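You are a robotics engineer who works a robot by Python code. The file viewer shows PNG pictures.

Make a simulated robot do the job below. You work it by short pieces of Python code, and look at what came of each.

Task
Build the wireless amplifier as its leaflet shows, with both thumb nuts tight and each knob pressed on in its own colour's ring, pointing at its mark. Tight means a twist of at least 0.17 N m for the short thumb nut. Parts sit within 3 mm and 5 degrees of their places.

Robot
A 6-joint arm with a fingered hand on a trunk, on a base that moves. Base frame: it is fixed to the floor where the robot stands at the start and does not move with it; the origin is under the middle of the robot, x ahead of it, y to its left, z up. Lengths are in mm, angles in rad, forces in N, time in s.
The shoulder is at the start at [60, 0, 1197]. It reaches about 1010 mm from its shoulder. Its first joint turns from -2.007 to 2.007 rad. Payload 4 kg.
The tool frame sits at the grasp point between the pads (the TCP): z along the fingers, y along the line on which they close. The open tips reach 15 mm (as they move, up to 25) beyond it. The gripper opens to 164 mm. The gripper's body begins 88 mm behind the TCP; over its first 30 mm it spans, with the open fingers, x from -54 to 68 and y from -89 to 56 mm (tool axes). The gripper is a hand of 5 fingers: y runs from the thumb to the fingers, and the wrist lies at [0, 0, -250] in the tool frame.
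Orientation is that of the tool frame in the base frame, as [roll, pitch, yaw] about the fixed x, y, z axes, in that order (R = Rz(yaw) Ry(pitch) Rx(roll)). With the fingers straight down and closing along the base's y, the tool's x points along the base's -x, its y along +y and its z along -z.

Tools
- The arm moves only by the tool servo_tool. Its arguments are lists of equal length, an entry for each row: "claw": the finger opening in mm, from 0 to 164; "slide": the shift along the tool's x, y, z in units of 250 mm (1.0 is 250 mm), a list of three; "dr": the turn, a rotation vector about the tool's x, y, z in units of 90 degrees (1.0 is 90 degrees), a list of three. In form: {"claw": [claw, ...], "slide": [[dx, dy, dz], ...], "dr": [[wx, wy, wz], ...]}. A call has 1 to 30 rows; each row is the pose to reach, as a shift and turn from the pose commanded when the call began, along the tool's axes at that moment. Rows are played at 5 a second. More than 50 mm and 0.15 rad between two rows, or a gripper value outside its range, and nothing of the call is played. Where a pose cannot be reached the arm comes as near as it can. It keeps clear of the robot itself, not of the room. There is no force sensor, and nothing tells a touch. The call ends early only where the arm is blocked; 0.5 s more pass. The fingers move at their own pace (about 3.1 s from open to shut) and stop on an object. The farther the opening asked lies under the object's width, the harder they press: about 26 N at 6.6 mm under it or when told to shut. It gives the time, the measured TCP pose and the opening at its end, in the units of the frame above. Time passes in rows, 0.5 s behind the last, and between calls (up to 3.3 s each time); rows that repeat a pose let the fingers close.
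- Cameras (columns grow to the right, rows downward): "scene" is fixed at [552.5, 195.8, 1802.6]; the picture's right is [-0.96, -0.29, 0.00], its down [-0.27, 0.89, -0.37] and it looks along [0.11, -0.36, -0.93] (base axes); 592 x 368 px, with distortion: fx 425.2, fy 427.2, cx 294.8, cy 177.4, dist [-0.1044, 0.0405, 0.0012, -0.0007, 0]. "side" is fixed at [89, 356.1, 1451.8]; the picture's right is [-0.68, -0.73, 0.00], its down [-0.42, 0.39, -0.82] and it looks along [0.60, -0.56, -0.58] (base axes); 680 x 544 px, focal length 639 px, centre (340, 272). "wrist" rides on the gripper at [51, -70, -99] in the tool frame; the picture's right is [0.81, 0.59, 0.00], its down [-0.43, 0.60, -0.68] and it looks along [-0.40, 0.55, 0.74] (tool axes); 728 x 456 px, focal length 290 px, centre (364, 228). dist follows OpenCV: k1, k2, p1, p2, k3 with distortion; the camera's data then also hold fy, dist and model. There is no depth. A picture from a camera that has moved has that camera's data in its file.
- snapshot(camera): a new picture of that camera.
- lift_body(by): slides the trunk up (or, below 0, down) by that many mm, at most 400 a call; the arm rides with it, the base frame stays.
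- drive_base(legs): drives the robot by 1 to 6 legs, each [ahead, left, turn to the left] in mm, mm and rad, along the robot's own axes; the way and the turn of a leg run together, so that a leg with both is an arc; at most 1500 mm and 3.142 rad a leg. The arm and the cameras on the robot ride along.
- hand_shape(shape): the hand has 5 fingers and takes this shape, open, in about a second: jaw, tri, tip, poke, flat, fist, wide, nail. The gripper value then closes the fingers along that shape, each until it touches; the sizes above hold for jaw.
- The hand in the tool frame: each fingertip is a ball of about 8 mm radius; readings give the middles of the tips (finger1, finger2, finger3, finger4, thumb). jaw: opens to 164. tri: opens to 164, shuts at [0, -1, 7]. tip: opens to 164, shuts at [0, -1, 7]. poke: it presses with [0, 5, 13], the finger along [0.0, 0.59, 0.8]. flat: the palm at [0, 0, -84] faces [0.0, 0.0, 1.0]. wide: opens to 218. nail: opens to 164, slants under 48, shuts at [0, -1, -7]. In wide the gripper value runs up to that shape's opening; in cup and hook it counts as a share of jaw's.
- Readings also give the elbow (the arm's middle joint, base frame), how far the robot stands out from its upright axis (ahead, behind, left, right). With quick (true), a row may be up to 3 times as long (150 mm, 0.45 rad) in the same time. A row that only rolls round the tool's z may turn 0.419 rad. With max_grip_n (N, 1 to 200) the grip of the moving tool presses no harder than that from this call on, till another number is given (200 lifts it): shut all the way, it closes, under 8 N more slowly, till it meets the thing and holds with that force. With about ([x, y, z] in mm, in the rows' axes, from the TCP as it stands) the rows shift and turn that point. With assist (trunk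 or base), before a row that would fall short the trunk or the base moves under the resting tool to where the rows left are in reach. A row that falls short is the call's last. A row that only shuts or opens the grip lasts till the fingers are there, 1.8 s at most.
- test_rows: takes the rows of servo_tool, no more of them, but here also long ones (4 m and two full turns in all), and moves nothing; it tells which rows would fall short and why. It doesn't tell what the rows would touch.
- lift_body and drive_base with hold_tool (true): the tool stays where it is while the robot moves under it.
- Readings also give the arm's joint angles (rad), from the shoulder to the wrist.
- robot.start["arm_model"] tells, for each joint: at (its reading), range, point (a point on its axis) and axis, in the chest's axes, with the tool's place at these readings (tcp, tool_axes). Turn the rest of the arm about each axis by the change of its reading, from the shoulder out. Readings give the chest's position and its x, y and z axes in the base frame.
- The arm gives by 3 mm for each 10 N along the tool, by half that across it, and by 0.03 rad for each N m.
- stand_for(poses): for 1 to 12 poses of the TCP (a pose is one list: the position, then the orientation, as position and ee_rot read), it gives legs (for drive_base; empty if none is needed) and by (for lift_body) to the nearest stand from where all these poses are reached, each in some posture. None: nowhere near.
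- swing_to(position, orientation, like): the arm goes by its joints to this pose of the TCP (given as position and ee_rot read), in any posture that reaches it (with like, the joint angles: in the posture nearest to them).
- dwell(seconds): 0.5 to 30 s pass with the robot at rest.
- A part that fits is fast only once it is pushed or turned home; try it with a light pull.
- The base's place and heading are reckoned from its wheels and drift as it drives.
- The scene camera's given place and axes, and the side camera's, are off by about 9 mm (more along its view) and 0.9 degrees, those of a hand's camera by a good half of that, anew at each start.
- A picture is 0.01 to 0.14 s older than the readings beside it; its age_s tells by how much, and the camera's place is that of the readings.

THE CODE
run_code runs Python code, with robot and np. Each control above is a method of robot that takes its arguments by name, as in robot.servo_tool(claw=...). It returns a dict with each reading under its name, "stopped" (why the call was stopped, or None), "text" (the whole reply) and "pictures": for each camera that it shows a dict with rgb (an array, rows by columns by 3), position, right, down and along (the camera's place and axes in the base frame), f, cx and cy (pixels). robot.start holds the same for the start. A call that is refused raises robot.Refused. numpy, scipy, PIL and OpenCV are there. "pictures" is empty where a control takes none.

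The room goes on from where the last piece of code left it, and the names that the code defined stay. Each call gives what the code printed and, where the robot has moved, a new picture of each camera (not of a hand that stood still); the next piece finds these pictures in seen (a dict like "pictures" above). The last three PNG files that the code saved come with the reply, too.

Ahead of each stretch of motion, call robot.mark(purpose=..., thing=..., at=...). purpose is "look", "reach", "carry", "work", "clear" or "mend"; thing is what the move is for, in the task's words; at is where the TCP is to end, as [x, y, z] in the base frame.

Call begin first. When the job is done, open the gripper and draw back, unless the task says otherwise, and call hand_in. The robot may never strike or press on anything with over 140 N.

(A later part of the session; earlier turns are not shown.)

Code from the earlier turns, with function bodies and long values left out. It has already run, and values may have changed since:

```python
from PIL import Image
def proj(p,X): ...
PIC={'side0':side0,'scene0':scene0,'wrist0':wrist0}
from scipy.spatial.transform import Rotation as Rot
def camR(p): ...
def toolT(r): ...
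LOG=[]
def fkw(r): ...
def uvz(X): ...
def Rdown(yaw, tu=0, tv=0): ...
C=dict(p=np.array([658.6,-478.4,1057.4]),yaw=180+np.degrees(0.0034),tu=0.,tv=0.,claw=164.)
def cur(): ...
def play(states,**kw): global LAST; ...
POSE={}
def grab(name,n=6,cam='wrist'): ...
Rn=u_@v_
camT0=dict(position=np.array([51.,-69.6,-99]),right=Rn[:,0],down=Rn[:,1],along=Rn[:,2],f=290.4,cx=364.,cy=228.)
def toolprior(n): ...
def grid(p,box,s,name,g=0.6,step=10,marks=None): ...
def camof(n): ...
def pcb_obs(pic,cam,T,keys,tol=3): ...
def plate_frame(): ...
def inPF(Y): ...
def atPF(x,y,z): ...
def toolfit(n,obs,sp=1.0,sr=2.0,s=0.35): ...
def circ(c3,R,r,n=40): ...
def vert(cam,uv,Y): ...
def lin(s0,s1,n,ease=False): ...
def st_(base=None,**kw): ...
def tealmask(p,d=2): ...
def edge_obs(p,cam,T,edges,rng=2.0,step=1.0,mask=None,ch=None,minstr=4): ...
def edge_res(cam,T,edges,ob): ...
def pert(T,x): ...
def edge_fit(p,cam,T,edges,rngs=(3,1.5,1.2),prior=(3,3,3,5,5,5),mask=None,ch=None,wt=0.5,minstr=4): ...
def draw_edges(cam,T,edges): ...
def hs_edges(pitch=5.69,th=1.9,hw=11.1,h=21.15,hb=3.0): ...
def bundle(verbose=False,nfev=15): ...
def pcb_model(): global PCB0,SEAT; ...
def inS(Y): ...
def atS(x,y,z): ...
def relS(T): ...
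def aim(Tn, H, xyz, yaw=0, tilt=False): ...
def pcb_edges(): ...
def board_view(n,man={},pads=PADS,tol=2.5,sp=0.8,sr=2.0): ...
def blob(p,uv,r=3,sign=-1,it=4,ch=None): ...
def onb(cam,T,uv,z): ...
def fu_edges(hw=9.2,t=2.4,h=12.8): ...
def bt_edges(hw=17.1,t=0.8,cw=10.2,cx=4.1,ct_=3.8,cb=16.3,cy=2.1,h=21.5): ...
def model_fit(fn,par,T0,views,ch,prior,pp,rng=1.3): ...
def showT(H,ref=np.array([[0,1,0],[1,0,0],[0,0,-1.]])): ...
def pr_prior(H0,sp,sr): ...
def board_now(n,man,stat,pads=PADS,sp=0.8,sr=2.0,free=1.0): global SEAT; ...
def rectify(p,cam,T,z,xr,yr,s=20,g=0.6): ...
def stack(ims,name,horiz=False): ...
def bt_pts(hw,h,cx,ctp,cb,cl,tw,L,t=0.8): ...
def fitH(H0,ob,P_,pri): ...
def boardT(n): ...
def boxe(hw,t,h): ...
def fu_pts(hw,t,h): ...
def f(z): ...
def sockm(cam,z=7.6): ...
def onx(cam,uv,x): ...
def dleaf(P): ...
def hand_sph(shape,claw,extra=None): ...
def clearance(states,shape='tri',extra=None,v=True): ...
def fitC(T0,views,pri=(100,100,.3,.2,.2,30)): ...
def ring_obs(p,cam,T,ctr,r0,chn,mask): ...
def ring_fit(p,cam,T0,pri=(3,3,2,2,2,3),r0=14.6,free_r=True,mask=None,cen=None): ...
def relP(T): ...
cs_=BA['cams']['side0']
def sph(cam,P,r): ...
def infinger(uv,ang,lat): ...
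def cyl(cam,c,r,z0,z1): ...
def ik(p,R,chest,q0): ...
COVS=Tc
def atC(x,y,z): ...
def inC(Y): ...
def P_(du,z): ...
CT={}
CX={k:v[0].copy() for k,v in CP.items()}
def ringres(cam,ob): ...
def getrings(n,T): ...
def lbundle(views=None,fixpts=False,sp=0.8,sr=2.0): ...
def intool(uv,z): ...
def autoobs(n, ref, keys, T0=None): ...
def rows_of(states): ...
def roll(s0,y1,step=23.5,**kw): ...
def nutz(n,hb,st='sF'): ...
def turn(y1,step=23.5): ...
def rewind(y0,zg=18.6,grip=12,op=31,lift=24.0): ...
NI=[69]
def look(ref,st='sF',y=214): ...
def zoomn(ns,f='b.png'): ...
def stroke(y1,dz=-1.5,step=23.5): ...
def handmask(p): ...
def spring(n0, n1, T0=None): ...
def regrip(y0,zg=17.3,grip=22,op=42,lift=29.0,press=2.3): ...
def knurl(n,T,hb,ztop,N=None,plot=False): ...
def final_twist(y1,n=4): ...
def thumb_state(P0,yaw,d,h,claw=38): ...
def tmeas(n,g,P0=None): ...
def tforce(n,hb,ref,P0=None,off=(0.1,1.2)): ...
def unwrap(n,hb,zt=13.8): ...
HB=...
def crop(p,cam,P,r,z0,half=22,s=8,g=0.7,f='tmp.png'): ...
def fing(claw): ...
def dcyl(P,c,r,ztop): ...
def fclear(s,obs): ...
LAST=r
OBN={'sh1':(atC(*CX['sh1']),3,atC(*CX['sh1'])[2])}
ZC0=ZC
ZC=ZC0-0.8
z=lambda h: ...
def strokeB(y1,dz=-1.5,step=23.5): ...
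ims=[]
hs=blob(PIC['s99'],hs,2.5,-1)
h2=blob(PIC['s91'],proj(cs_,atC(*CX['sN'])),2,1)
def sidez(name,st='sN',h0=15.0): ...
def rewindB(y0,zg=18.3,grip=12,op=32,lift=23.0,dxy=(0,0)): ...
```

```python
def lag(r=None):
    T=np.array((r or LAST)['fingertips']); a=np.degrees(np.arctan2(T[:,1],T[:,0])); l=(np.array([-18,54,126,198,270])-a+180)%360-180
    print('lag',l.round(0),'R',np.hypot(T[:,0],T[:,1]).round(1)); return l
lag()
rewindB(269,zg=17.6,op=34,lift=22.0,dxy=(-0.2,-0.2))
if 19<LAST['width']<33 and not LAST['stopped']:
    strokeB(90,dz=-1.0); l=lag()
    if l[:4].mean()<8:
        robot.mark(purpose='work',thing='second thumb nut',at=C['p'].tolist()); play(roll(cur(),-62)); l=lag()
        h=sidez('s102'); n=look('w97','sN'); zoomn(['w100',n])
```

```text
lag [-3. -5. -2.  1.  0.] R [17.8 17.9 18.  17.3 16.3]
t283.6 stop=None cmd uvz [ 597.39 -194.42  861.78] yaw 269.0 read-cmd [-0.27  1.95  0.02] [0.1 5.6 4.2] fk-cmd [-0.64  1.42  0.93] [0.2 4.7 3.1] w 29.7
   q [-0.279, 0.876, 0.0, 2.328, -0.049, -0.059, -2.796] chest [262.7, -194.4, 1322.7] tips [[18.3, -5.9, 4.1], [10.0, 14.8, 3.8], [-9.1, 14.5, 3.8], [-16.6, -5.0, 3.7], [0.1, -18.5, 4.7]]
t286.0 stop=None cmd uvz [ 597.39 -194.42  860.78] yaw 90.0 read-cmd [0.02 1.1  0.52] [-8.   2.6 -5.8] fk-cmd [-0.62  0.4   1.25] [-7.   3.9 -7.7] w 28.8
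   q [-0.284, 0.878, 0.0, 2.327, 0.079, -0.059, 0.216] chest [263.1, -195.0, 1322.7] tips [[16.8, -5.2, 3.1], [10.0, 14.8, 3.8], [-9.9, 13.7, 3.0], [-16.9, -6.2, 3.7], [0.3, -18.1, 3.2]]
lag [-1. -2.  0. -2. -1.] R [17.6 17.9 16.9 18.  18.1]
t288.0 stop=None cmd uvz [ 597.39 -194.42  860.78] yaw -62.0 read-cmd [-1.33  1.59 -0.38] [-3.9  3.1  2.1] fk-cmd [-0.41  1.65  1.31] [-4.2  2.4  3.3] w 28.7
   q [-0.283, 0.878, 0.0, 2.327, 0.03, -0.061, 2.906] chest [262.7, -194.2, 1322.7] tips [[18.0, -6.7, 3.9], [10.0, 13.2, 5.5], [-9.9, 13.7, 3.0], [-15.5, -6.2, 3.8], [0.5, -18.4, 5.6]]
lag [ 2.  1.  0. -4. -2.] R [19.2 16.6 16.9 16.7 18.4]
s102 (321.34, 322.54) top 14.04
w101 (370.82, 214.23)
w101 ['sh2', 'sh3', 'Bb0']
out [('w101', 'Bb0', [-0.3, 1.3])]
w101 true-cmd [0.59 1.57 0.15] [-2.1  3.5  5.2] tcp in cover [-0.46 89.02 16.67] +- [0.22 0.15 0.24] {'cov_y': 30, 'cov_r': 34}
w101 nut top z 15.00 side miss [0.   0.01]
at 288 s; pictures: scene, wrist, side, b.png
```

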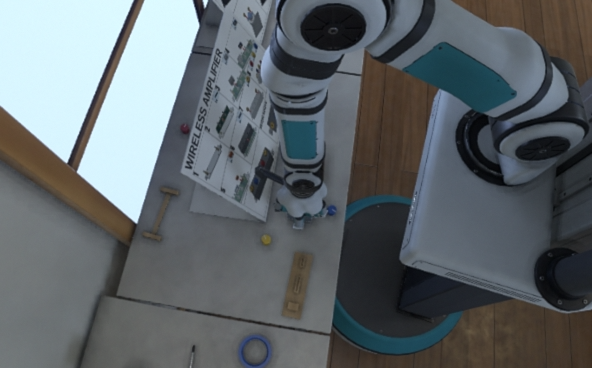

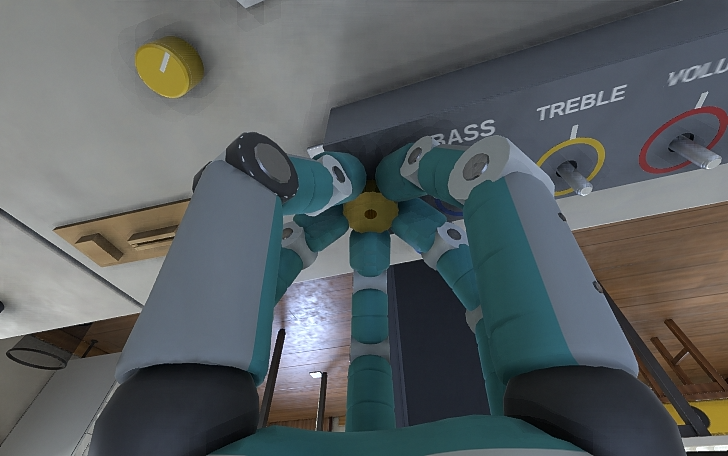

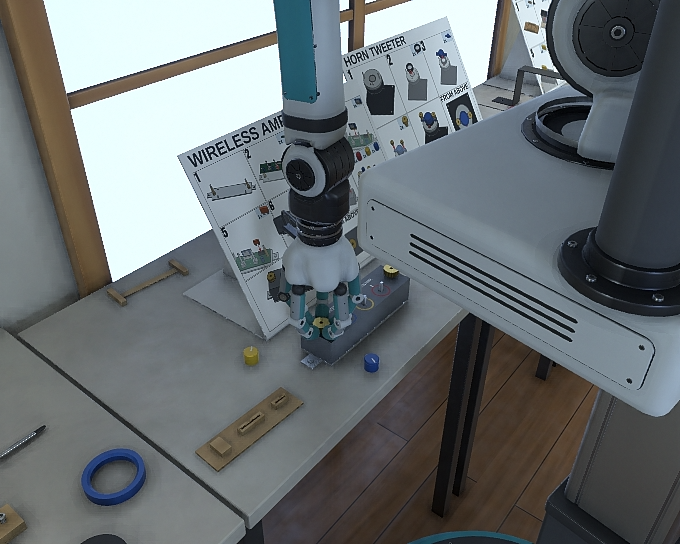

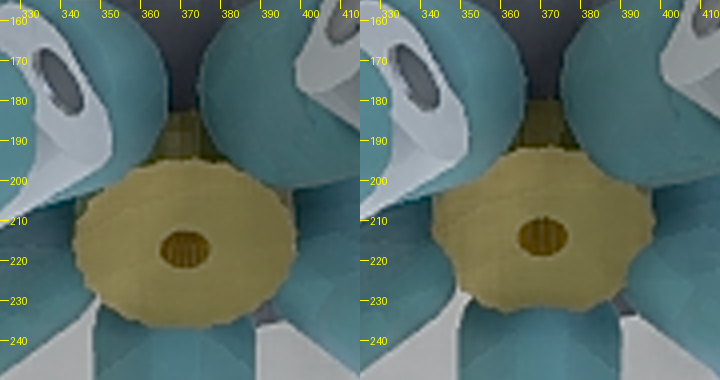

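```python
rewindB(269,zg=17.5,op=34,lift=21.5)
if 19<LAST['width']<33 and not LAST['stopped']:
    strokeB(160,dz=-1.0); l=lag()
    for y in (50,-62):
        if l[:4].mean()>6: break
        robot.mark(purpose='work',thing='second thumb nut',at=C['p'].tolist()); play(roll(cur(),y)); l=lag()
    h=sidez('s103'); grab('w102'); NI[0]=103; zoomn(['w101','w102'])
```

```text
t293.9 stop=None cmd uvz [ 597.39 -194.42  861.68] yaw 269.0 read-cmd [-0.92  1.63  0.52] [ 2.1  4.6 -1.7] fk-cmd [-0.52  1.04  1.63] [ 1.2  2.9 -2. ] w 26.5
   q [-0.278, 0.874, 0.0, 2.33, -0.054, -0.061, -2.787] chest [262.7, -194.6, 1322.7] tips [[16.9, -5.2, 5.1], [10.0, 13.2, 5.5], [-10.4, 13.8, 4.6], [-16.8, -4.8, 4.2], [0.5, -18.4, 5.6]]
t295.8 stop=None cmd uvz [ 597.39 -194.42  860.68] yaw 160.0 read-cmd [ 0.09  2.3  -0.08] [-3.8 -2.9 -2.5] fk-cmd [-0.48  1.02  1.38] [-4.4 -1.8 -3.4] w 27.1
   q [-0.283, 0.878, 0.0, 2.33, 0.049, -0.068, -0.981] chest [262.7, -194.4, 1322.7] tips [[17.8, -4.9, 5.3], [8.6, 14.4, 5.0], [-10.0, 14.3, 3.9], [-16.3, -6.2, 4.1], [0.5, -18.4, 5.6]]
lag [-3. -5.  1. -3. -2.] R [18.5 16.8 17.4 17.4 18.4]
t297.3 stop=None cmd uvz [ 597.39 -194.42  860.68] yaw 50.0 read-cmd [ 0.06  2.1  -0.38] [-3.8 -1.5 -2.7] fk-cmd [-0.66  0.77  1.42] [-4.1 -1.8 -2.6] w 27.0
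   q [-0.284, 0.878, 0.0, 2.33, 0.051, -0.068, 0.937] chest [262.7, -195.0, 1322.7] tips [[17.4, -4.8, 4.1], [9.5, 14.0, 5.3], [-9.4, 14.1, 5.2], [-17.3, -5.3, 3.8], [0.5, -18.4, 5.6]]
lag [-3. -2.  2.  1. -2.] R [18.  16.9 16.9 18.1 18.4]
t299.0 stop=None cmd uvz [ 597.39 -194.42  860.68] yaw -62.0 read-cmd [-0.37  1.96 -0.58] [ 2.5 -0.5  3.1] fk-cmd [-1.87  0.72  0.75] [ 2.1 -0.   3. ] w 26.5
   q [-0.279, 0.88, 0.0, 2.332, -0.04, -0.072, 2.972] chest [262.8, -195.1, 1322.7] tips [[15.8, -7.9, 5.8], [13.8, 9.6, 4.1], [-7.9, 15.3, 4.2], [-17.4, -2.0, 4.9], [0.5, -18.4, 5.6]]
lag [ 9. 19.  9. 11. -2.] R [17.7 16.8 17.2 17.5 18.4]
s103 (321.52, 322.92) top 13.34
at 299 s; pictures: scene, wrist, side, b.png
```

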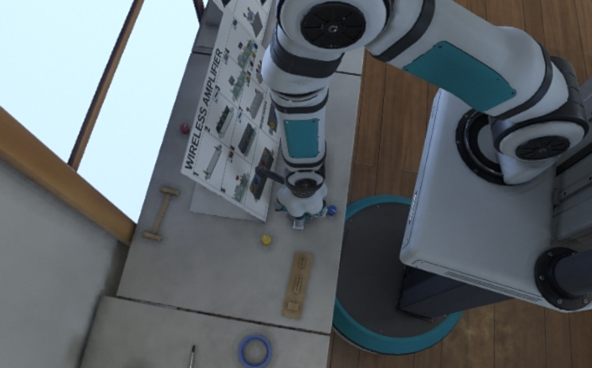

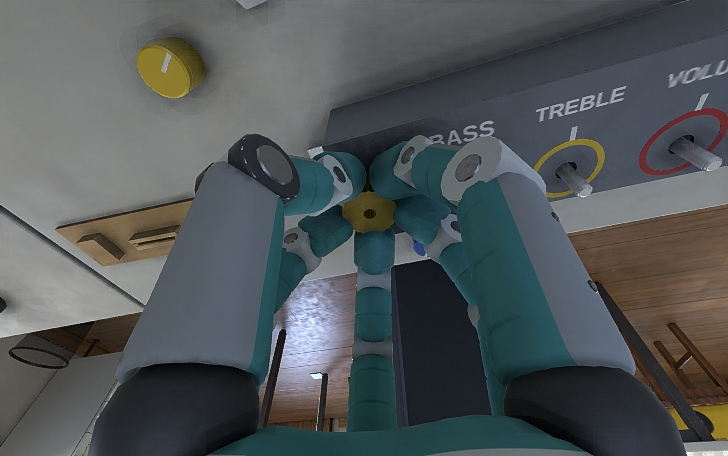

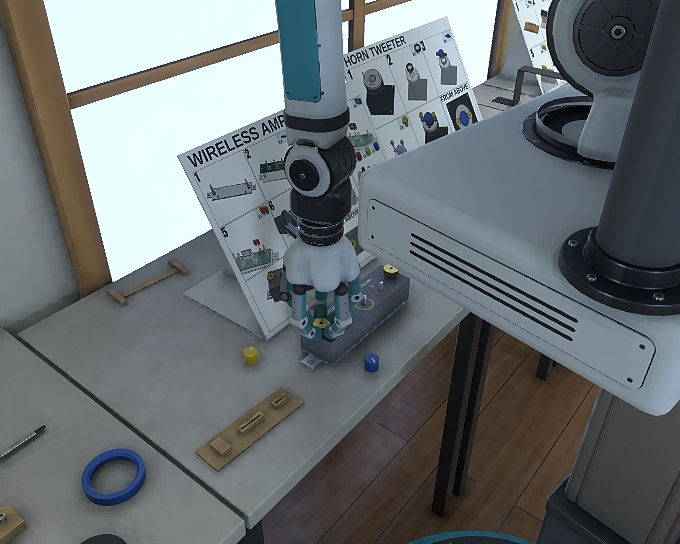

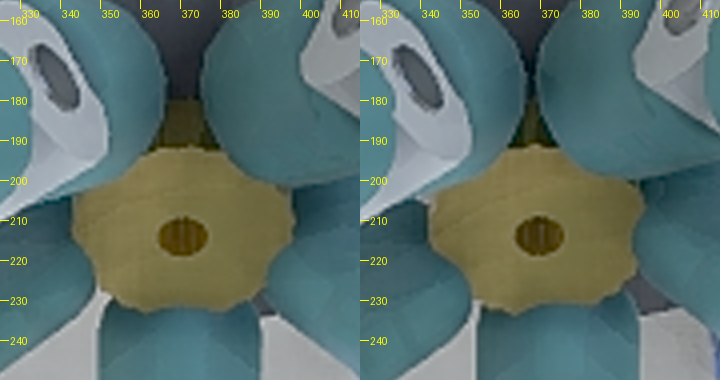

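```python
P0N=C['p'].copy(); z=lambda h:np.r_[P0N[:2],ZC+h]
print([(y,fclear(thumb_state(P0N,y,15,18,37),OBN)['sh1']) for y in range(30,260,10)])
Y1=160
rows=[st_(claw=40),st_(p=z(22),claw=40,yaw=-60),st_(p=z(27),claw=38,yaw=-53)]
rows+=roll(rows[-1],Y1-7,claw=38)+[st_(p=z(21),yaw=Y1,claw=38),st_(p=z(18),yaw=Y1,claw=38)]
print([fclear(s,OBN)['sh1'] for s in rows])
```

```text
[(30, -4.0), (40, 3.8), (50, 8.6), (60, 3.7), (70, -0.5), (80, -2.0), (90, -0.1), (100, 4.7), (110, 10.8), (120, 17.2), (130, 20.3), (140, 16.0), (150, 12.1), (160, 9.0), (170, 7.4), (180, 7.5), (190, 9.4), (200, 12.7), (210, 16.7), (220, 21.0), (230, 16.1), (240, 9.8), (250, 3.8)]
[3.5, 4.1, 4.6, 3.0, 9.1, 10.4, 3.2, 7.7, 12.1, 3.6, 6.3, 13.7, 8.3, 2.2, 0.7]
at 299 s; pictures: none, as the robot has not moved
```

```python
Y1=210
rows=[st_(claw=40),st_(p=z(23),claw=40,yaw=-60),st_(p=z(29),claw=38,yaw=-53)]
rows+=roll(rows[-1],Y1-7,claw=38)+[st_(p=z(22),yaw=Y1,claw=38),thumb_state(P0N,Y1,2,18,38)]
print([fclear(s,OBN)['sh1'] for s in rows])
robot.mark(purpose='reach',thing='second thumb nut',at=rows[-1][:3].tolist())
play(rows,max_grip_n=200); grab('w103',n=10); NI[0]=104
hb=blob(PIC['w103'],(367,207),9,-1); hb=tmeas('w103',hb,P0N); HB['w103']=hb
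cam=camof('w103'); grid(PIC['w103'],(0,0,728,400),2,'a.png',step=50,marks=[proj(cam,atC(*v)) for v in CX.values()])
print(LAST['chest axes'])
```

```text
[3.5, 4.6, 5.9, 4.4, 10.3, 10.9, 4.5, 9.4, 11.8, 4.6, 8.5, 12.8, 4.9, 7.7, 12.5, 14.2, 13.9]
t303.7 stop=None cmd uvz [ 596.64 -192.57  862.18] yaw 210.0 read-cmd [-0.75  1.38  0.42] [-3.7  1.3 -0. ] fk-cmd [0.01 1.35 1.12] [-5.3  1.  -0.1] w 38.8
   q [-0.29, 0.874, 0.0, 2.33, 0.056, -0.061, -1.857] chest [262.7, -194.4, 1322.7] tips [[26.2, -8.6, 5.7], [15.7, 21.9, 6.3], [-15.2, 21.9, 6.8], [-26.4, -7.8, 6.7], [0.0, -26.7, 6.9]]
w103 (367.65, 209.29) nut in tool [-0.26 -1.33] cmd [ 0. -2.] give [ 0.26 -0.67] read give [0.18 1.56] thumb-nut [  0.26 -25.37] dist 25.4
w103 n 203 amp 0.084 phase 0.8 r 12.22
[[1.0, 0.0034, -0.0013], [-0.0034, 1.0, -0.0014], [0.0013, 0.0014, 1.0]]
at 304 s; pictures: scene, wrist, side, a.png
```

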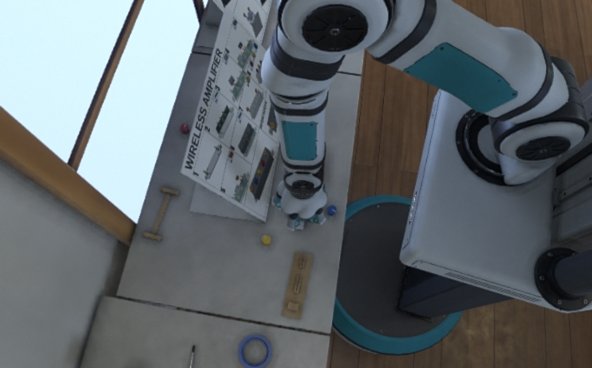

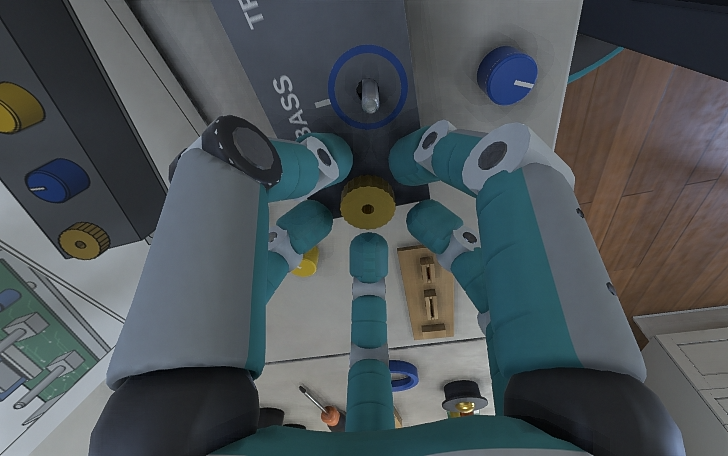

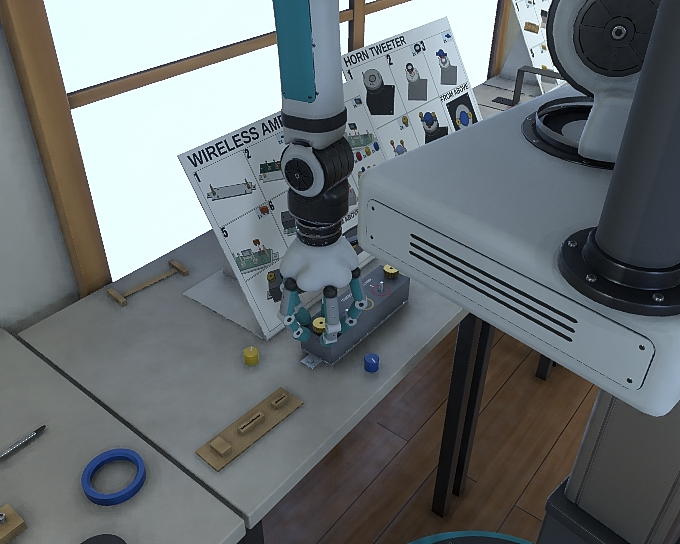

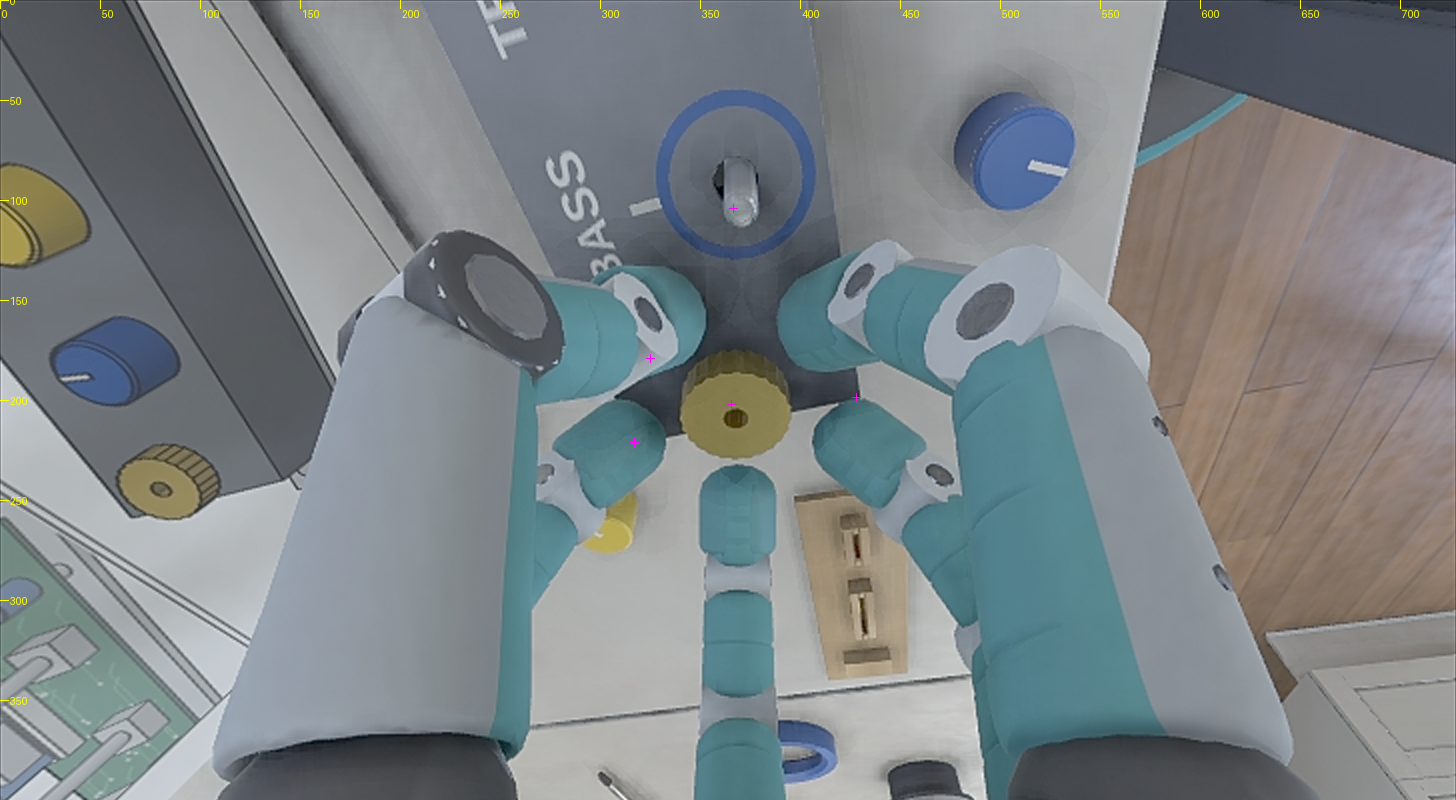

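```python
REFN=Rot.from_matrix(np.array(LAST['chest axes']).T).as_rotvec()
def ts2(yaw,d,tx,h=17.8,claw=38):
    s=thumb_state(P0N,yaw,d,h,claw); s[:3]+=Rdown(yaw)@np.array([tx,0,0]); return s
def tforce2(n,g):
    p=PIC[n]; hb=blob(p,g,9,-1); hb=blob(p,hb,6,-1); hb=blob(p,hb,6,-1); HB[n]=hb
    cmd=POSE[n]['cmd']; r=POSE[n]['r']; h=cmd[2]-ZC; R=Rdown(cmd[3])
    c=intool(hb,h-13.7)[:2]; c0=(R.T@(P0N-cmd[:3]))[:2]; g=R@np.r_[c0-c-[0.26,-0.67],0]
    rv=Rot.from_matrix(np.array(r['chest axes']).T).as_rotvec()-REFN; g2=g-np.cross(rv,[0,0,cmd[2]])
    F=(R.T@g2)[:2]/0.15; nn=np.array(r['fingertips'][4][:2])-c; dist=np.linalg.norm(nn); nn/=dist; t=np.array([nn[1],-nn[0]])
    e=Rot.from_matrix(toolT(r)[1]@R.T).as_rotvec()[2]*1000
    print(n,hb,'nut',c,'give',(R.T@g)[:2],'F tool',F.round(1),'Fn %.1f Ft %.1f torque %.3f'%(F@nn,F@t,F@t*.0123),'lag %.1f dist %.1f'%(np.degrees(np.arctan2(-nn[0],-nn[1])),dist),'yaw err %.1f'%e)
    knurl(n,toolprior(n),hb,13.8,24); return hb
rows=[ts2(210,9,0),ts2(210,16,0),ts2(210,21,0.5),ts2(207,23,2),ts2(202,23,3),ts2(199,23,3)]
print([fclear(s,OBN)['sh1'] for s in rows])
robot.mark(purpose='work',thing='second thumb nut',at=rows[-1][:3].tolist())
play(rows); grab('w104',n=10); NI[0]=105
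tforce2('w104',(350,185))
Image.fromarray(np.vstack([unwrap(n,HB[n]) for n in ('w103','w104')]).astype(np.uint8)).save('a.png')
```

```text
[15.0, 16.8, 18.3, 17.3, 15.5, 14.9]
t305.4 stop=None cmd uvz [ 590.06 -172.42  861.98] yaw 199.0 read-cmd [ 4.46 -0.51  2.82] [-0.5 -3.4  3. ] fk-cmd [ 3.74 -0.68  2.92] [-0.4 -6.4  5.6] w 40.1
   q [-0.353, 0.867, 0.0, 2.337, 0.047, -0.07, -1.599] chest [263.2, -196.3, 1322.5] tips [[26.2, -8.6, 5.7], [15.7, 21.9, 6.3], [-15.2, 21.9, 6.8], [-26.4, -7.8, 6.7], [-0.8, -36.3, 9.0]]
w104 (345.84, 179.87) nut [  1.58 -19.41] give [-4.84 -2.92] F tool [-28.9  -8. ] Fn 11.9 Ft 27.5 torque 0.339 lag 8.0 dist 17.1 yaw err 3.0
w104 n 204 amp 0.102 phase 0.2 r 12.02
at 305 s; pictures: scene, wrist, side, a.png
```

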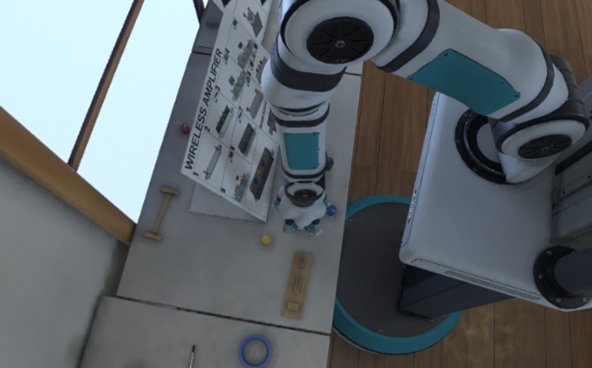

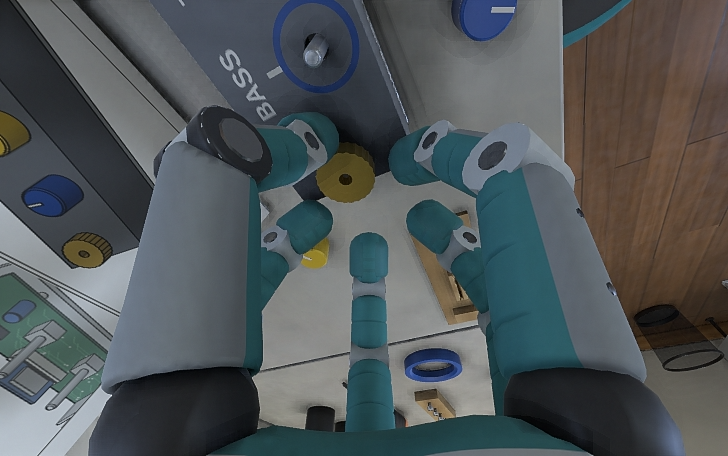

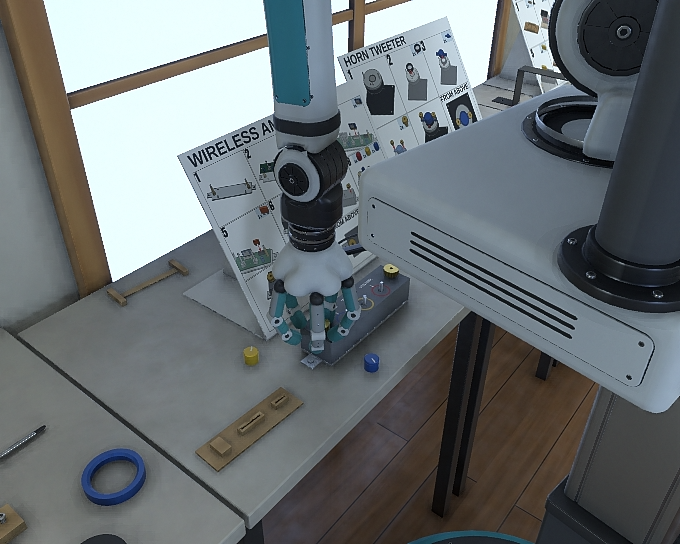

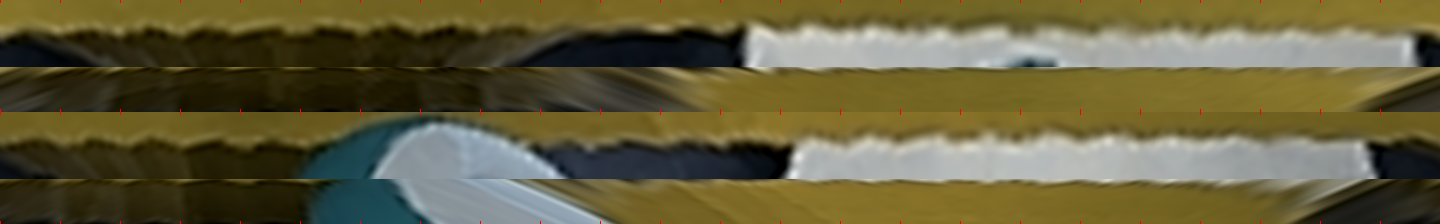

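```python
for n in ('w103','w104'):
    e=POSE[n]; R3=camR(PIC[n])@Rn.T; p3=PIC[n]['position']-R3@camT0['position']; print(n,uvz(p3-e['cmd'][:3]),Rot.from_matrix(R3@Rdown(e['cmd'][3]).T).as_rotvec()*1000, e['r']['chest axes'])
x=spring('w103','w104') if False else None
ims=[]
for n,b in (('w103',(345,70,395,120)),('w103',(405,175,455,225)),('w104',(290,25,340,75)),('w104',(365,145,415,195))):
    grid(PIC[n],b,7,'b.png',g=0.7); ims.append(Image.open('b.png').copy())
stack(ims,'b.png',True)
grid(PIC['w104'],(260,100,420,240),7,'a.png',g=0.5)
grab('s104',n=8,cam='side'); grid(PIC['s104'],(265,290,375,370),10,'c.png',g=0.7)
```

```text
w103 [ 0.39  1.78 -0.47] [-4.32  2.16  0.94] [[1.0, 0.0034, -0.0013], [-0.0034, 1.0, -0.0014], [0.0013, 0.0014, 1.0]]
w104 [ 5.37 -1.36  1.28] [-0.38 -3.85  3.98] [[1.0, 0.0031, -0.0025], [-0.0031, 1.0, 0.0003], [0.0025, -0.0003, 1.0]]
at 305 s; pictures: b.png, a.png, c.png
```

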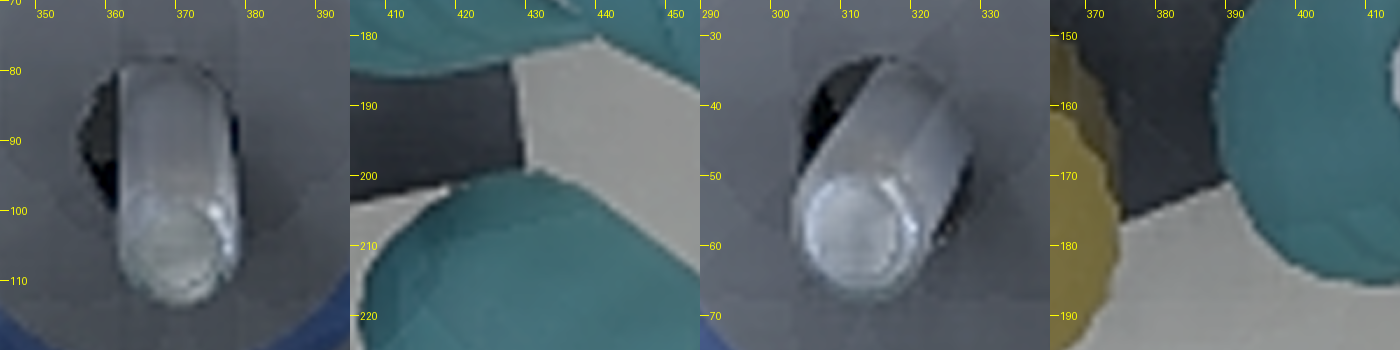

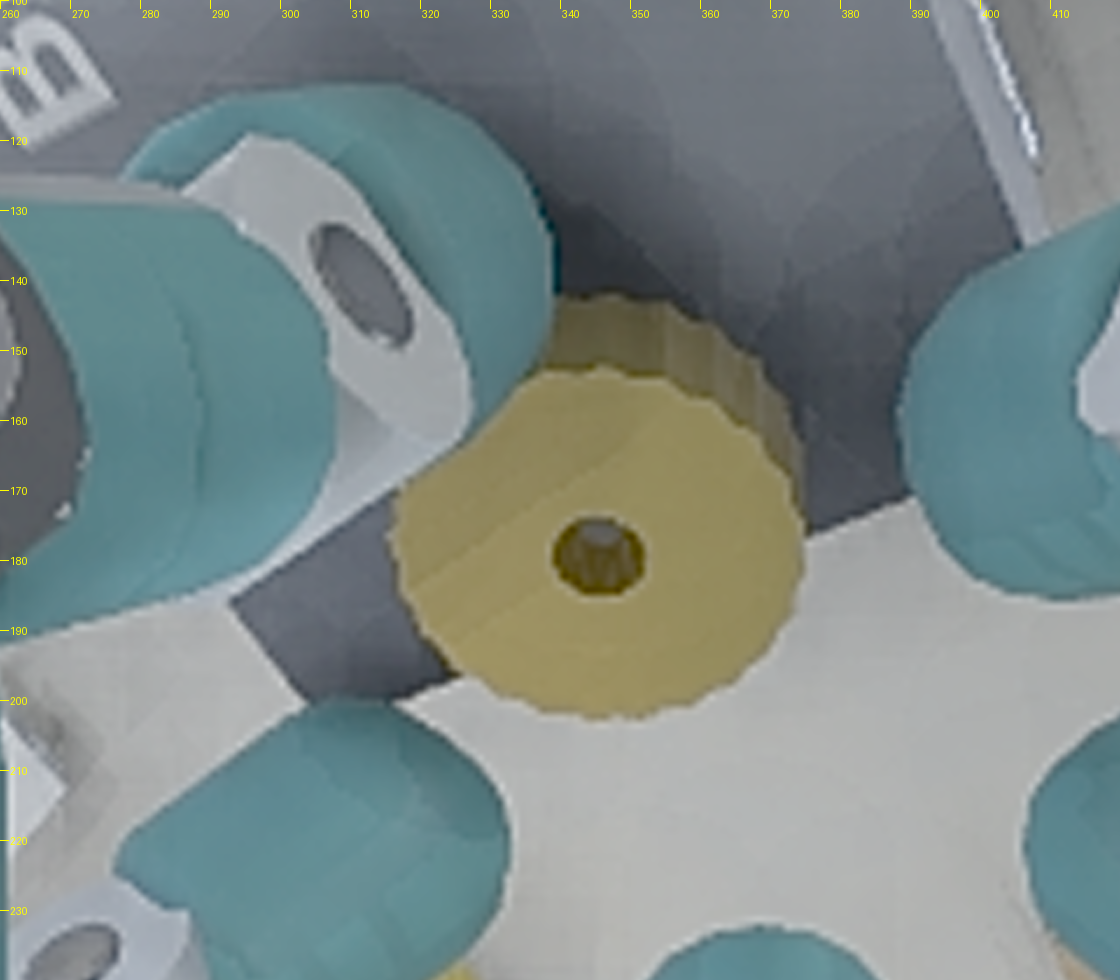

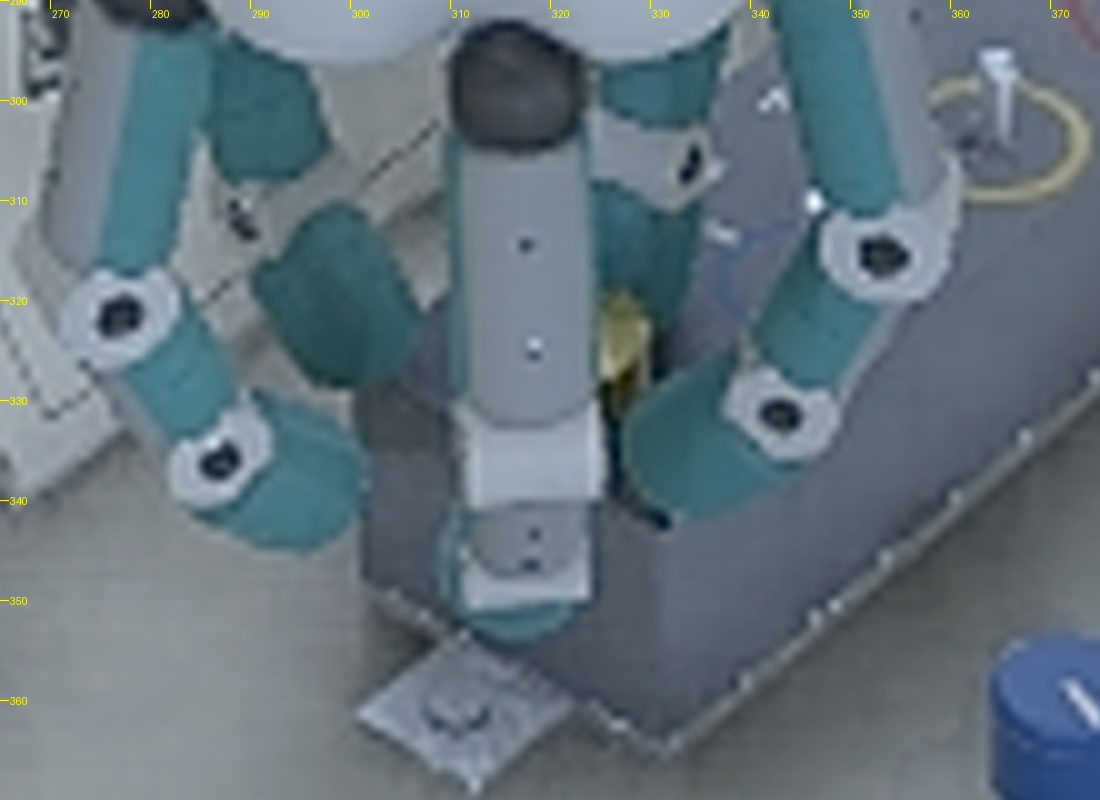

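```python
def chestF(r,ref):
    rv=(Rot.from_matrix(np.array(r['chest axes']).T).as_rotvec()-ref)*1000; F=np.array([rv[1],-rv[0],0])*9.1; print('chest',rv.round(1),'F tool',(Rdown(C['yaw']).T@F)[:2].round(1))
rows=[ts2(199,25.5,3.5,17.8),ts2(199,27,5.5,17.8),ts2(199,27,6.5,17.8)]
robot.mark(purpose='work',thing='second thumb nut',at=rows[-1][:3].tolist())
play(rows); grab('w105',n=10); NI[0]=106
tforce2('w105',(346,180)); chestF(LAST,REFN)
Image.fromarray(np.vstack([unwrap(n,HB[n]) for n in ('w103','w104','w105')]).astype(np.uint8)).save('a.png')
```

```text
t306.5 stop=None cmd uvz [ 585.86 -169.16  861.98] yaw 199.0 read-cmd [ 7.39 -4.19  1.62] [-0.4 -9.7  8. ] fk-cmd [ 7.19 -4.93  3.28] [ -0.6 -10.    6.7] w 39.4
   q [-0.358, 0.866, 0.0, 2.346, 0.077, -0.082, -1.625] chest [265.7, -197.8, 1322.9] tips [[26.2, -8.6, 5.7], [15.7, 21.9, 6.3], [-15.2, 21.9, 6.8], [-26.4, -7.8, 6.7], [-0.8, -36.3, 9.0]]
w105 (344.01, 180.74) nut [  0.71 -19.52] give [-7.47 -6.81] F tool [-42.7 -25.3] Fn 29.0 Ft 40.3 torque 0.495 lag 5.1 dist 16.8 yaw err 8.0
w105 n 203 amp 0.097 phase 14.7 r 12.09
chest [ 2.9  2.3 -0.3] F tool [-11.2 -31.8]
at 306 s; pictures: scene, wrist, side, a.png
```

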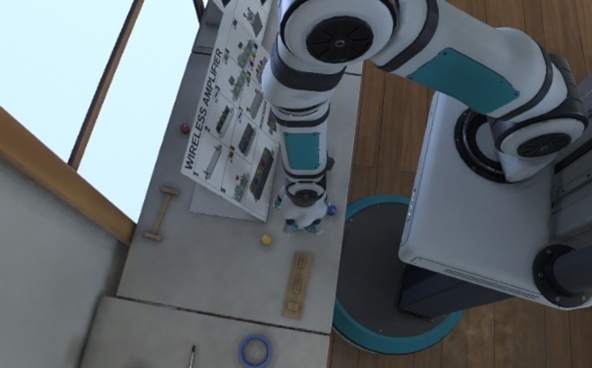

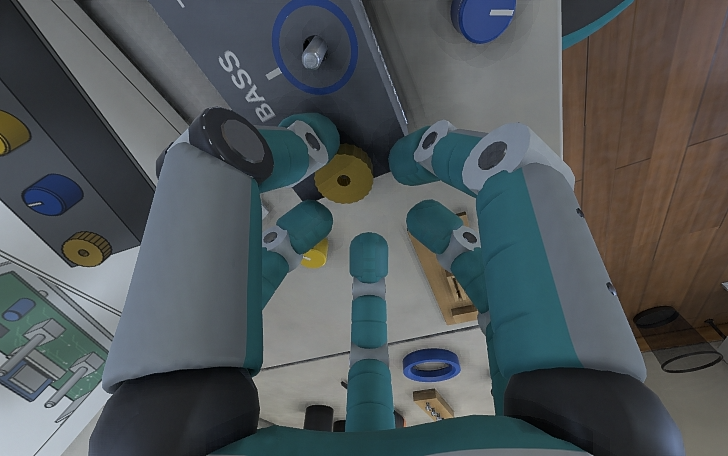

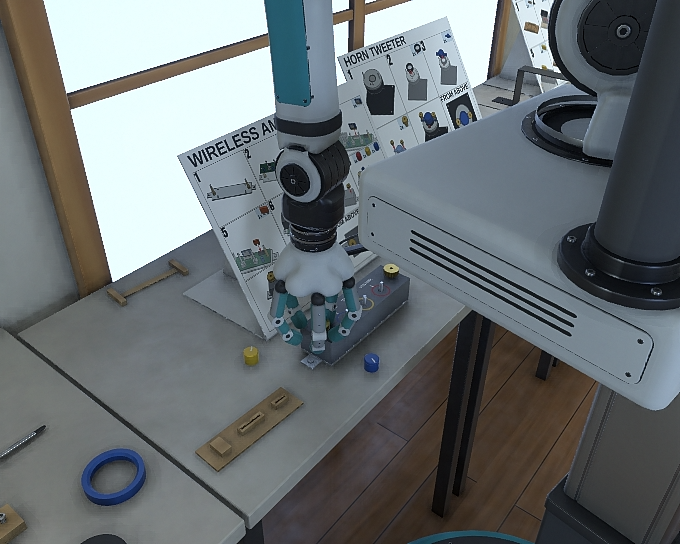

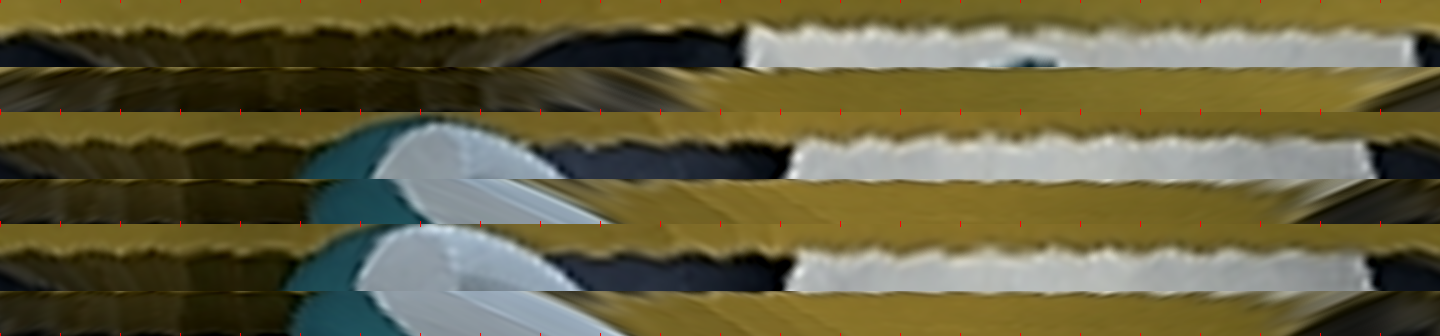

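```python
D=[]
for s,r in LOG:
    if 'chest axes' not in r: continue
    rv=Rot.from_matrix(np.array(r['chest axes']).T).as_rotvec()*1000; b=r['robot x, y, heading']
    D.append([r['t'],*b,*rv,*(np.array(r['position'])[:2]-b[:2]),*(np.array(r['elbow'])[:2]-b[:2]),r['chest position'][2],r['position'][2]-s[2]])
D=np.array(D); np.set_printoptions(linewidth=200,suppress=True,precision=2)
for d in D: print(' '.join('%7.1f'%x for x in np.delete(d,3)))
```

```text
307.9   -10.4  1237.6     7.2
   91.7   261.2  -197.8    -0.8     1.1     3.4   384.8   -16.1   305.8   -10.2  1236.2    -0.3
   92.7   261.2  -197.8    -0.8     0.8     3.4   385.8   -14.9   311.0   -10.7  1236.3     4.0
   93.4   261.2  -197.8    -0.8     0.7     3.4   386.6   -14.8   312.7   -10.1  1236.2     2.3
   94.0   261.2  -197.8    -0.8     0.3     3.4   386.5   -14.7   314.4    -9.1  1237.7     4.8
   95.3   261.2  -197.8    -0.8     1.3     3.5   385.4   -16.1   309.2   -13.0  1236.8    -1.0
   98.2   261.2  -197.8    -0.8     1.0     3.4   386.0   -16.3   264.6    -9.4  1236.9    -0.8
  100.4   261.2  -197.8    -1.8     0.9     3.4   316.9   200.6   249.2   145.8  1236.5     0.5
  103.1   261.2  -197.8    -1.9     1.0     3.4   317.5   199.7   265.2   158.7  1236.5    -1.2
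  106.6   261.2  -197.8    -0.5     1.3     3.4   393.3   -59.1   300.2   -42.8  1237.1    -0.3
  107.6   261.2  -197.8    -0.5     1.3     3.4   394.2   -60.7   305.9   -44.0  1237.1     0.1
  108.9   261.2  -197.8    -0.6     1.0     3.4   393.3   -60.8   311.5   -44.2  1237.2     1.9
  109.8   261.3  -197.8    -0.6     0.6     3.4   394.5   -61.1   310.0   -42.0  1236.6     7.1
  110.3   261.2  -197.8    -0.7     0.2     3.5   395.1   -59.7   310.2   -46.1  1236.5     8.6
  112.2   261.2  -197.8    -0.5     1.2     3.4   388.9   -60.1   296.3   -41.4  1236.1    -1.1
  114.8   261.3  -197.8    -0.9     0.6     3.5   392.4   -62.3   301.2   -45.6  1236.6     6.5
  115.9   261.2  -197.8    -0.6     1.0     3.4   389.5   -61.4   265.7   -39.8  1236.4    -0.7
  119.6   261.2  -197.8    -2.0     1.6     3.4   507.9   264.4   308.9   146.0  1236.3    -1.9
  121.1   261.2  -197.8    -2.2     1.4     3.4   457.3   319.6   282.1   179.0  1236.3    -1.5
  122.8   261.2  -197.8    -2.3     1.4     3.4   451.0   324.1   287.4   189.5  1236.3     0.4
  124.3   261.2  -197.8    -2.0     1.2     3.4   451.6   323.5   290.3   190.2  1236.3    -0.2
  129.2   261.2  -197.8    -0.9     1.2     3.4   371.7     3.9   241.8     3.2  1236.5    -0.9
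  130.7   261.2  -197.8    -0.9     1.3     3.4   369.6     2.2   286.5     0.4  1236.5    -0.6
  131.8   261.2  -197.8    -0.8     1.4     3.4   373.9     2.0   298.3    -0.9  1236.5    -1.0
  132.9   261.2  -197.8    -0.9     1.3     3.4   371.7     2.2   305.7    -0.4  1236.5    -1.4
  134.0   261.2  -197.8    -0.7     0.9     3.4   371.0     2.5   309.5    -0.5  1236.7     1.3
  136.4   261.2  -197.8    -0.9     1.2     3.4   373.0     3.1   297.4     2.5  1236.5     0.3
  144.2   261.2  -197.8    -0.5     1.2     3.4   312.6   -60.3   331.3   -64.7  1283.5    -0.2
  146.5   261.2  -197.8    -0.5     1.1     3.4   297.1   -63.6   341.9   -76.2  1283.6     2.3
  147.9   261.2  -197.8    -0.4     1.2     3.4   296.0   -63.1   341.9   -76.2  1283.3    -0.1
  150.3   261.2  -197.8    -0.4     1.2     3.4   294.7   -63.9   347.4   -78.0  1283.3     0.2
  151.4   261.2  -197.8    -0.4     1.1     3.4   296.1   -62.3   339.4   -76.3  1283.3    -0.6
  153.7   261.2  -197.8    -0.4     1.4     3.4   385.0   -83.2   309.4   -66.7  1283.3    -0.5
  154.9   261.2  -197.8    -0.3     1.3     3.4   383.4   -84.7   320.1   -66.9  1283.3     0.1
  155.5   261.2  -197.8    -0.4     0.9     3.4   384.4   -84.3   319.3   -67.9  1283.5     1.1
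  159.2   261.2  -197.8    -0.3     1.1     3.4   384.0   -85.3   318.4   -68.8  1283.3     0.6
  168.7   261.2  -197.8    -0.4     1.3     3.4   383.5   -84.1   321.4   -68.1  1283.4     0.6
  174.4   261.2  -197.8    -0.3     1.4     3.4   383.6   -83.9   319.8   -68.2  1283.3    -1.4
  178.7   261.2  -197.9     0.0     1.5     3.2   383.7   -83.8   318.3   -68.3  1283.4    -1.4
  184.7   261.2  -197.8    -0.4     1.4     3.4   384.4   -83.2   318.6   -67.9  1283.0     0.3
  189.1   261.2  -197.8    -0.4     1.0     3.4   383.1   -83.3   321.8   -68.6  1283.1     0.8
  194.1   261.2  -197.8    -0.4     1.3     3.4   383.2   -83.3   319.2   -66.4  1283.0     0.3
  197.7   261.2  -197.8    -0.2     1.0     3.4   382.3   -83.7   318.5   -68.5  1283.1     0.3
  202.6   261.2  -197.8    -0.3     1.4     3.4   383.8   -82.3   320.1   -67.4  1283.0    -1.2
  206.3   261.3  -197.8     0.0     1.4     3.4   385.2   -84.0   320.4   -69.3  1283.0    -0.4
  207.0   261.2  -197.8    -0.3     1.4     3.5   384.6   -84.9   322.9   -65.7  1283.0     1.1
  207.9   261.2  -197.8    -0.4     1.2     3.4   383.5   -84.3   313.6   -64.3  1283.1    -0.5
  211.8   261.2  -197.8    -0.5     1.0     3.4   383.6   -84.1   320.1   -69.7  1283.1     1.1
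  213.3   261.2  -197.7    -0.7     1.3     3.6   382.7   -82.6   319.8   -68.9  1283.0     0.1
  214.6   261.2  -198.0     1.3     2.2     3.1   391.2   -88.8   315.0   -66.5  1282.8    -0.1
  216.6   261.2  -197.8    -0.5     1.1     3.4   383.8   -83.4   311.1   -62.1  1282.5     0.4
  218.9   261.2  -197.8    -0.2     1.0     3.4   384.5   -83.4   320.8   -64.5  1282.6    -1.3
  220.2   261.3  -197.8    -0.3     1.3     3.4   384.9   -83.7   320.1   -69.6  1282.5    -2.5
  222.1   261.2  -197.8    -0.4     1.2     3.4   383.7   -84.1   323.2   -70.4  1282.6     0.2
  224.2   261.2  -197.8    -0.6     1.3     3.5   384.1   -87.0   317.4   -71.6  1282.5    -1.6
  225.3   261.2  -197.7    -0.8     1.3     3.7   383.1   -97.1   314.9   -79.4  1282.6    -0.5
  226.5   261.2  -197.6    -2.4     1.2     3.8   380.0  -102.9   315.2   -87.0  1283.2     0.3
  227.6   261.2  -197.6    -3.6     1.4     3.8   373.9   -99.7   312.2   -82.6  1283.5    -0.6
  228.6   261.3  -197.7    -3.9     2.1     3.7   370.6   -92.9   314.0   -80.7  1283.6    -0.6
  229.4   261.3  -197.7    -4.1     2.1     3.7   368.7   -92.9   314.4   -78.3  1283.6     0.3
  230.1   261.2  -197.7    -4.2     2.0     3.7   369.3   -93.1   314.5   -78.3  1283.7    -0.1
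  230.5   261.2  -197.7    -4.3     1.8     3.7   369.7   -91.9   315.3   -78.8  1282.6    -1.4
  232.2   261.2  -197.8    -0.4     1.2     3.4   377.5   -84.5   303.9   -67.5  1283.5     0.6
  237.8   261.2  -197.8    -2.2     2.1     3.4   671.1   346.9   368.3   177.8  1322.3    -0.9
  240.8   261.2  -197.8    -2.3     2.2     3.4   675.9   345.1   367.3   172.8  1322.3    -0.9
  245.9   261.2  -197.8    -1.3     1.3     3.4   357.6    90.3   332.2    82.5  1322.7     1.8
  247.6   261.2  -197.8    -1.2     1.3     3.3   354.8    88.9   341.9    87.0  1322.7    -1.6
  251.2   261.2  -197.8    -0.9     1.2     3.5   357.7    88.3   340.4    82.5  1322.7     1.1
  255.9   261.2  -197.8    -1.3     1.0     3.5   356.2    91.2   345.3    85.2  1322.7     1.7
  259.8   261.2  -197.8    -1.0     1.0     3.4   356.4    91.2   345.0    84.4  1322.7     1.2
  264.8   261.2  -197.8    -1.3     1.2     3.4   355.3    89.9   341.4    82.9  1322.6    -1.0
  268.7   261.2  -197.8    -1.0     1.3     3.3   356.2    88.8   342.0    83.1  1322.7    -0.4
  274.1   261.2  -197.8    -1.3     1.3     3.4   357.0    90.2   343.4    85.3  1322.7    -1.0
  277.9   261.2  -197.8    -1.1     1.3     3.4   356.9    90.7   345.1    89.6  1322.7     0.1
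  283.6   261.2  -197.8    -1.4     1.3     3.5   356.9    90.3   343.2    85.8  1322.7     0.0
  286.0   261.2  -197.9    -1.0     1.6     3.3   357.3    89.6   343.3    88.2  1322.7     0.5
  288.0   261.2  -197.7    -1.5     1.3     3.5   355.9    89.7   344.5    87.2  1322.7    -0.4
  293.9   261.2  -197.8    -1.3     1.3     3.4   356.3    89.9   341.6    86.0  1322.7     0.5
  295.8   261.3  -197.8    -1.4     1.3     3.4   357.1    90.7   344.4    84.6  1322.7    -0.1
  297.3   261.2  -197.9    -1.0     1.3     3.3   357.2    90.6   345.5    85.9  1322.7    -0.4
  299.0   261.2  -197.8    -0.9     1.4     3.4   356.8    90.3   344.7    85.1  1322.7    -0.6
  303.7   261.2  -197.8    -1.4     1.3     3.4   355.5    91.4   342.4    87.5  1322.7     0.4
  305.4   261.4  -198.0     0.3     2.5     3.1   351.4   109.5   338.7   105.2  1322.5     2.8
  306.5   261.4  -198.0     1.5     3.6     3.1   350.2   108.9   334.3   107.6  1322.9     1.6
at 306 s; pictures: none, as the robot has not moved
```

```python
def est(n,ref,yaw0,rad_az,rad):
    r=POSE[n]['r']; cmd=POSE[n]['cmd']; R=Rdown(cmd[3]); rv=(Rot.from_matrix(np.array(r['chest axes']).T).as_rotvec()-ref)*1000
    dz=(r['position'][2]+fkw(r)[0][2])/2-cmd[2]-0.6
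    F=np.array([(rv[1]+0.1*dz)*15,-rv[0]*12.9,0]); Ft_=F@[-np.sin(rad_az),np.cos(rad_az),0]
    e=np.mean([Rot.from_matrix(X@R.T).as_rotvec()[2]*1000 for X in (toolT(r)[1],fkw(r)[1])])-yaw0
    c=intool(HB[n],cmd[2]-ZC+dz-13.6)[:2]; nn=np.array(r['fingertips'][4][:2])-c; nn/=np.linalg.norm(nn); t=np.array([nn[1],-nn[0]]); f=(R.T@F)[:2]; pc=c+10.6*nn
    M=-(pc[0]*f[1]-pc[1]*f[0])/1000; My=(e-0.37*Ft_*rad)/30
    print(n,'chest F tool',f.round(1),'Fn %.1f Ft %.1f'%(f@nn,f@t),'lag %.1f'%np.degrees(np.arctan2(-nn[0],-nn[1])),'M_tcp chest %.2f yaw %.2f'%(M,My),'nut torque: high %.3f low %.3f'%(f@t*.0106,f@t*.0106*My/M))
rows=[ts2(199,27.5,8.5,17.8),ts2(199,28,10.3,17.8),ts2(199,28,11,17.8)]
robot.mark(purpose='work',thing='second thumb nut',at=rows[-1][:3].tolist())
play(rows); grab('w106',n=10); NI[0]=107
tforce2('w106',(342,181))
for n in ('w104','w105','w106'): est(n,REFN,0.3,np.radians(17),0.367)
Image.fromarray(np.vstack([unwrap(n,HB[n]) for n in ('w103','w104','w105','w106')]).astype(np.uint8)).save('a.png')
```

```text
t307.6 stop=None cmd uvz [ 581.25 -169.04  861.98] yaw 199.0 read-cmd [-2.51  3.08  0.62] [-0.4  3.   1. ] fk-cmd [-2.17  3.69  1.73] [-2.2  3.5  0.7] w 34.3
   q [-0.375, 0.871, 0.0, 2.358, -0.016, -0.084, -1.508] chest [260.9, -193.0, 1322.3] tips [[25.2, -8.8, 5.7], [15.1, 21.2, 6.0], [-14.8, 22.5, 6.3], [-26.1, -7.5, 5.9], [0.0, -14.2, 0.8]]
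w106 (345.76, 172.69) nut [  3.69 -22.12] give [-14.95  -5.21] F tool [-102.3  -39.3] Fn 7.5 Ft -109.4 torque -1.345 lag 155.0 dist 8.7 yaw err 1.0
w106 n 0 amp nan phase nan r nan
w104 chest F tool [-13.1 -27.7] Fn 28.6 Ft 11.0 lag 4.2 M_tcp chest 0.37 yaw 0.26 nut torque: high 0.117 low 0.081
w105 chest F tool [-23.1 -47.5] Fn 48.3 Ft 21.4 lag 2.0 M_tcp chest 0.65 yaw 0.45 nut torque: high 0.227 low 0.156
w106 chest F tool [ 6.6 10.5] Fn 6.9 Ft 10.3 lag 155.9 M_tcp chest -0.07 yaw -0.03 nut torque: high 0.109 low 0.045
at 308 s; pictures: scene, wrist, side, a.png
```

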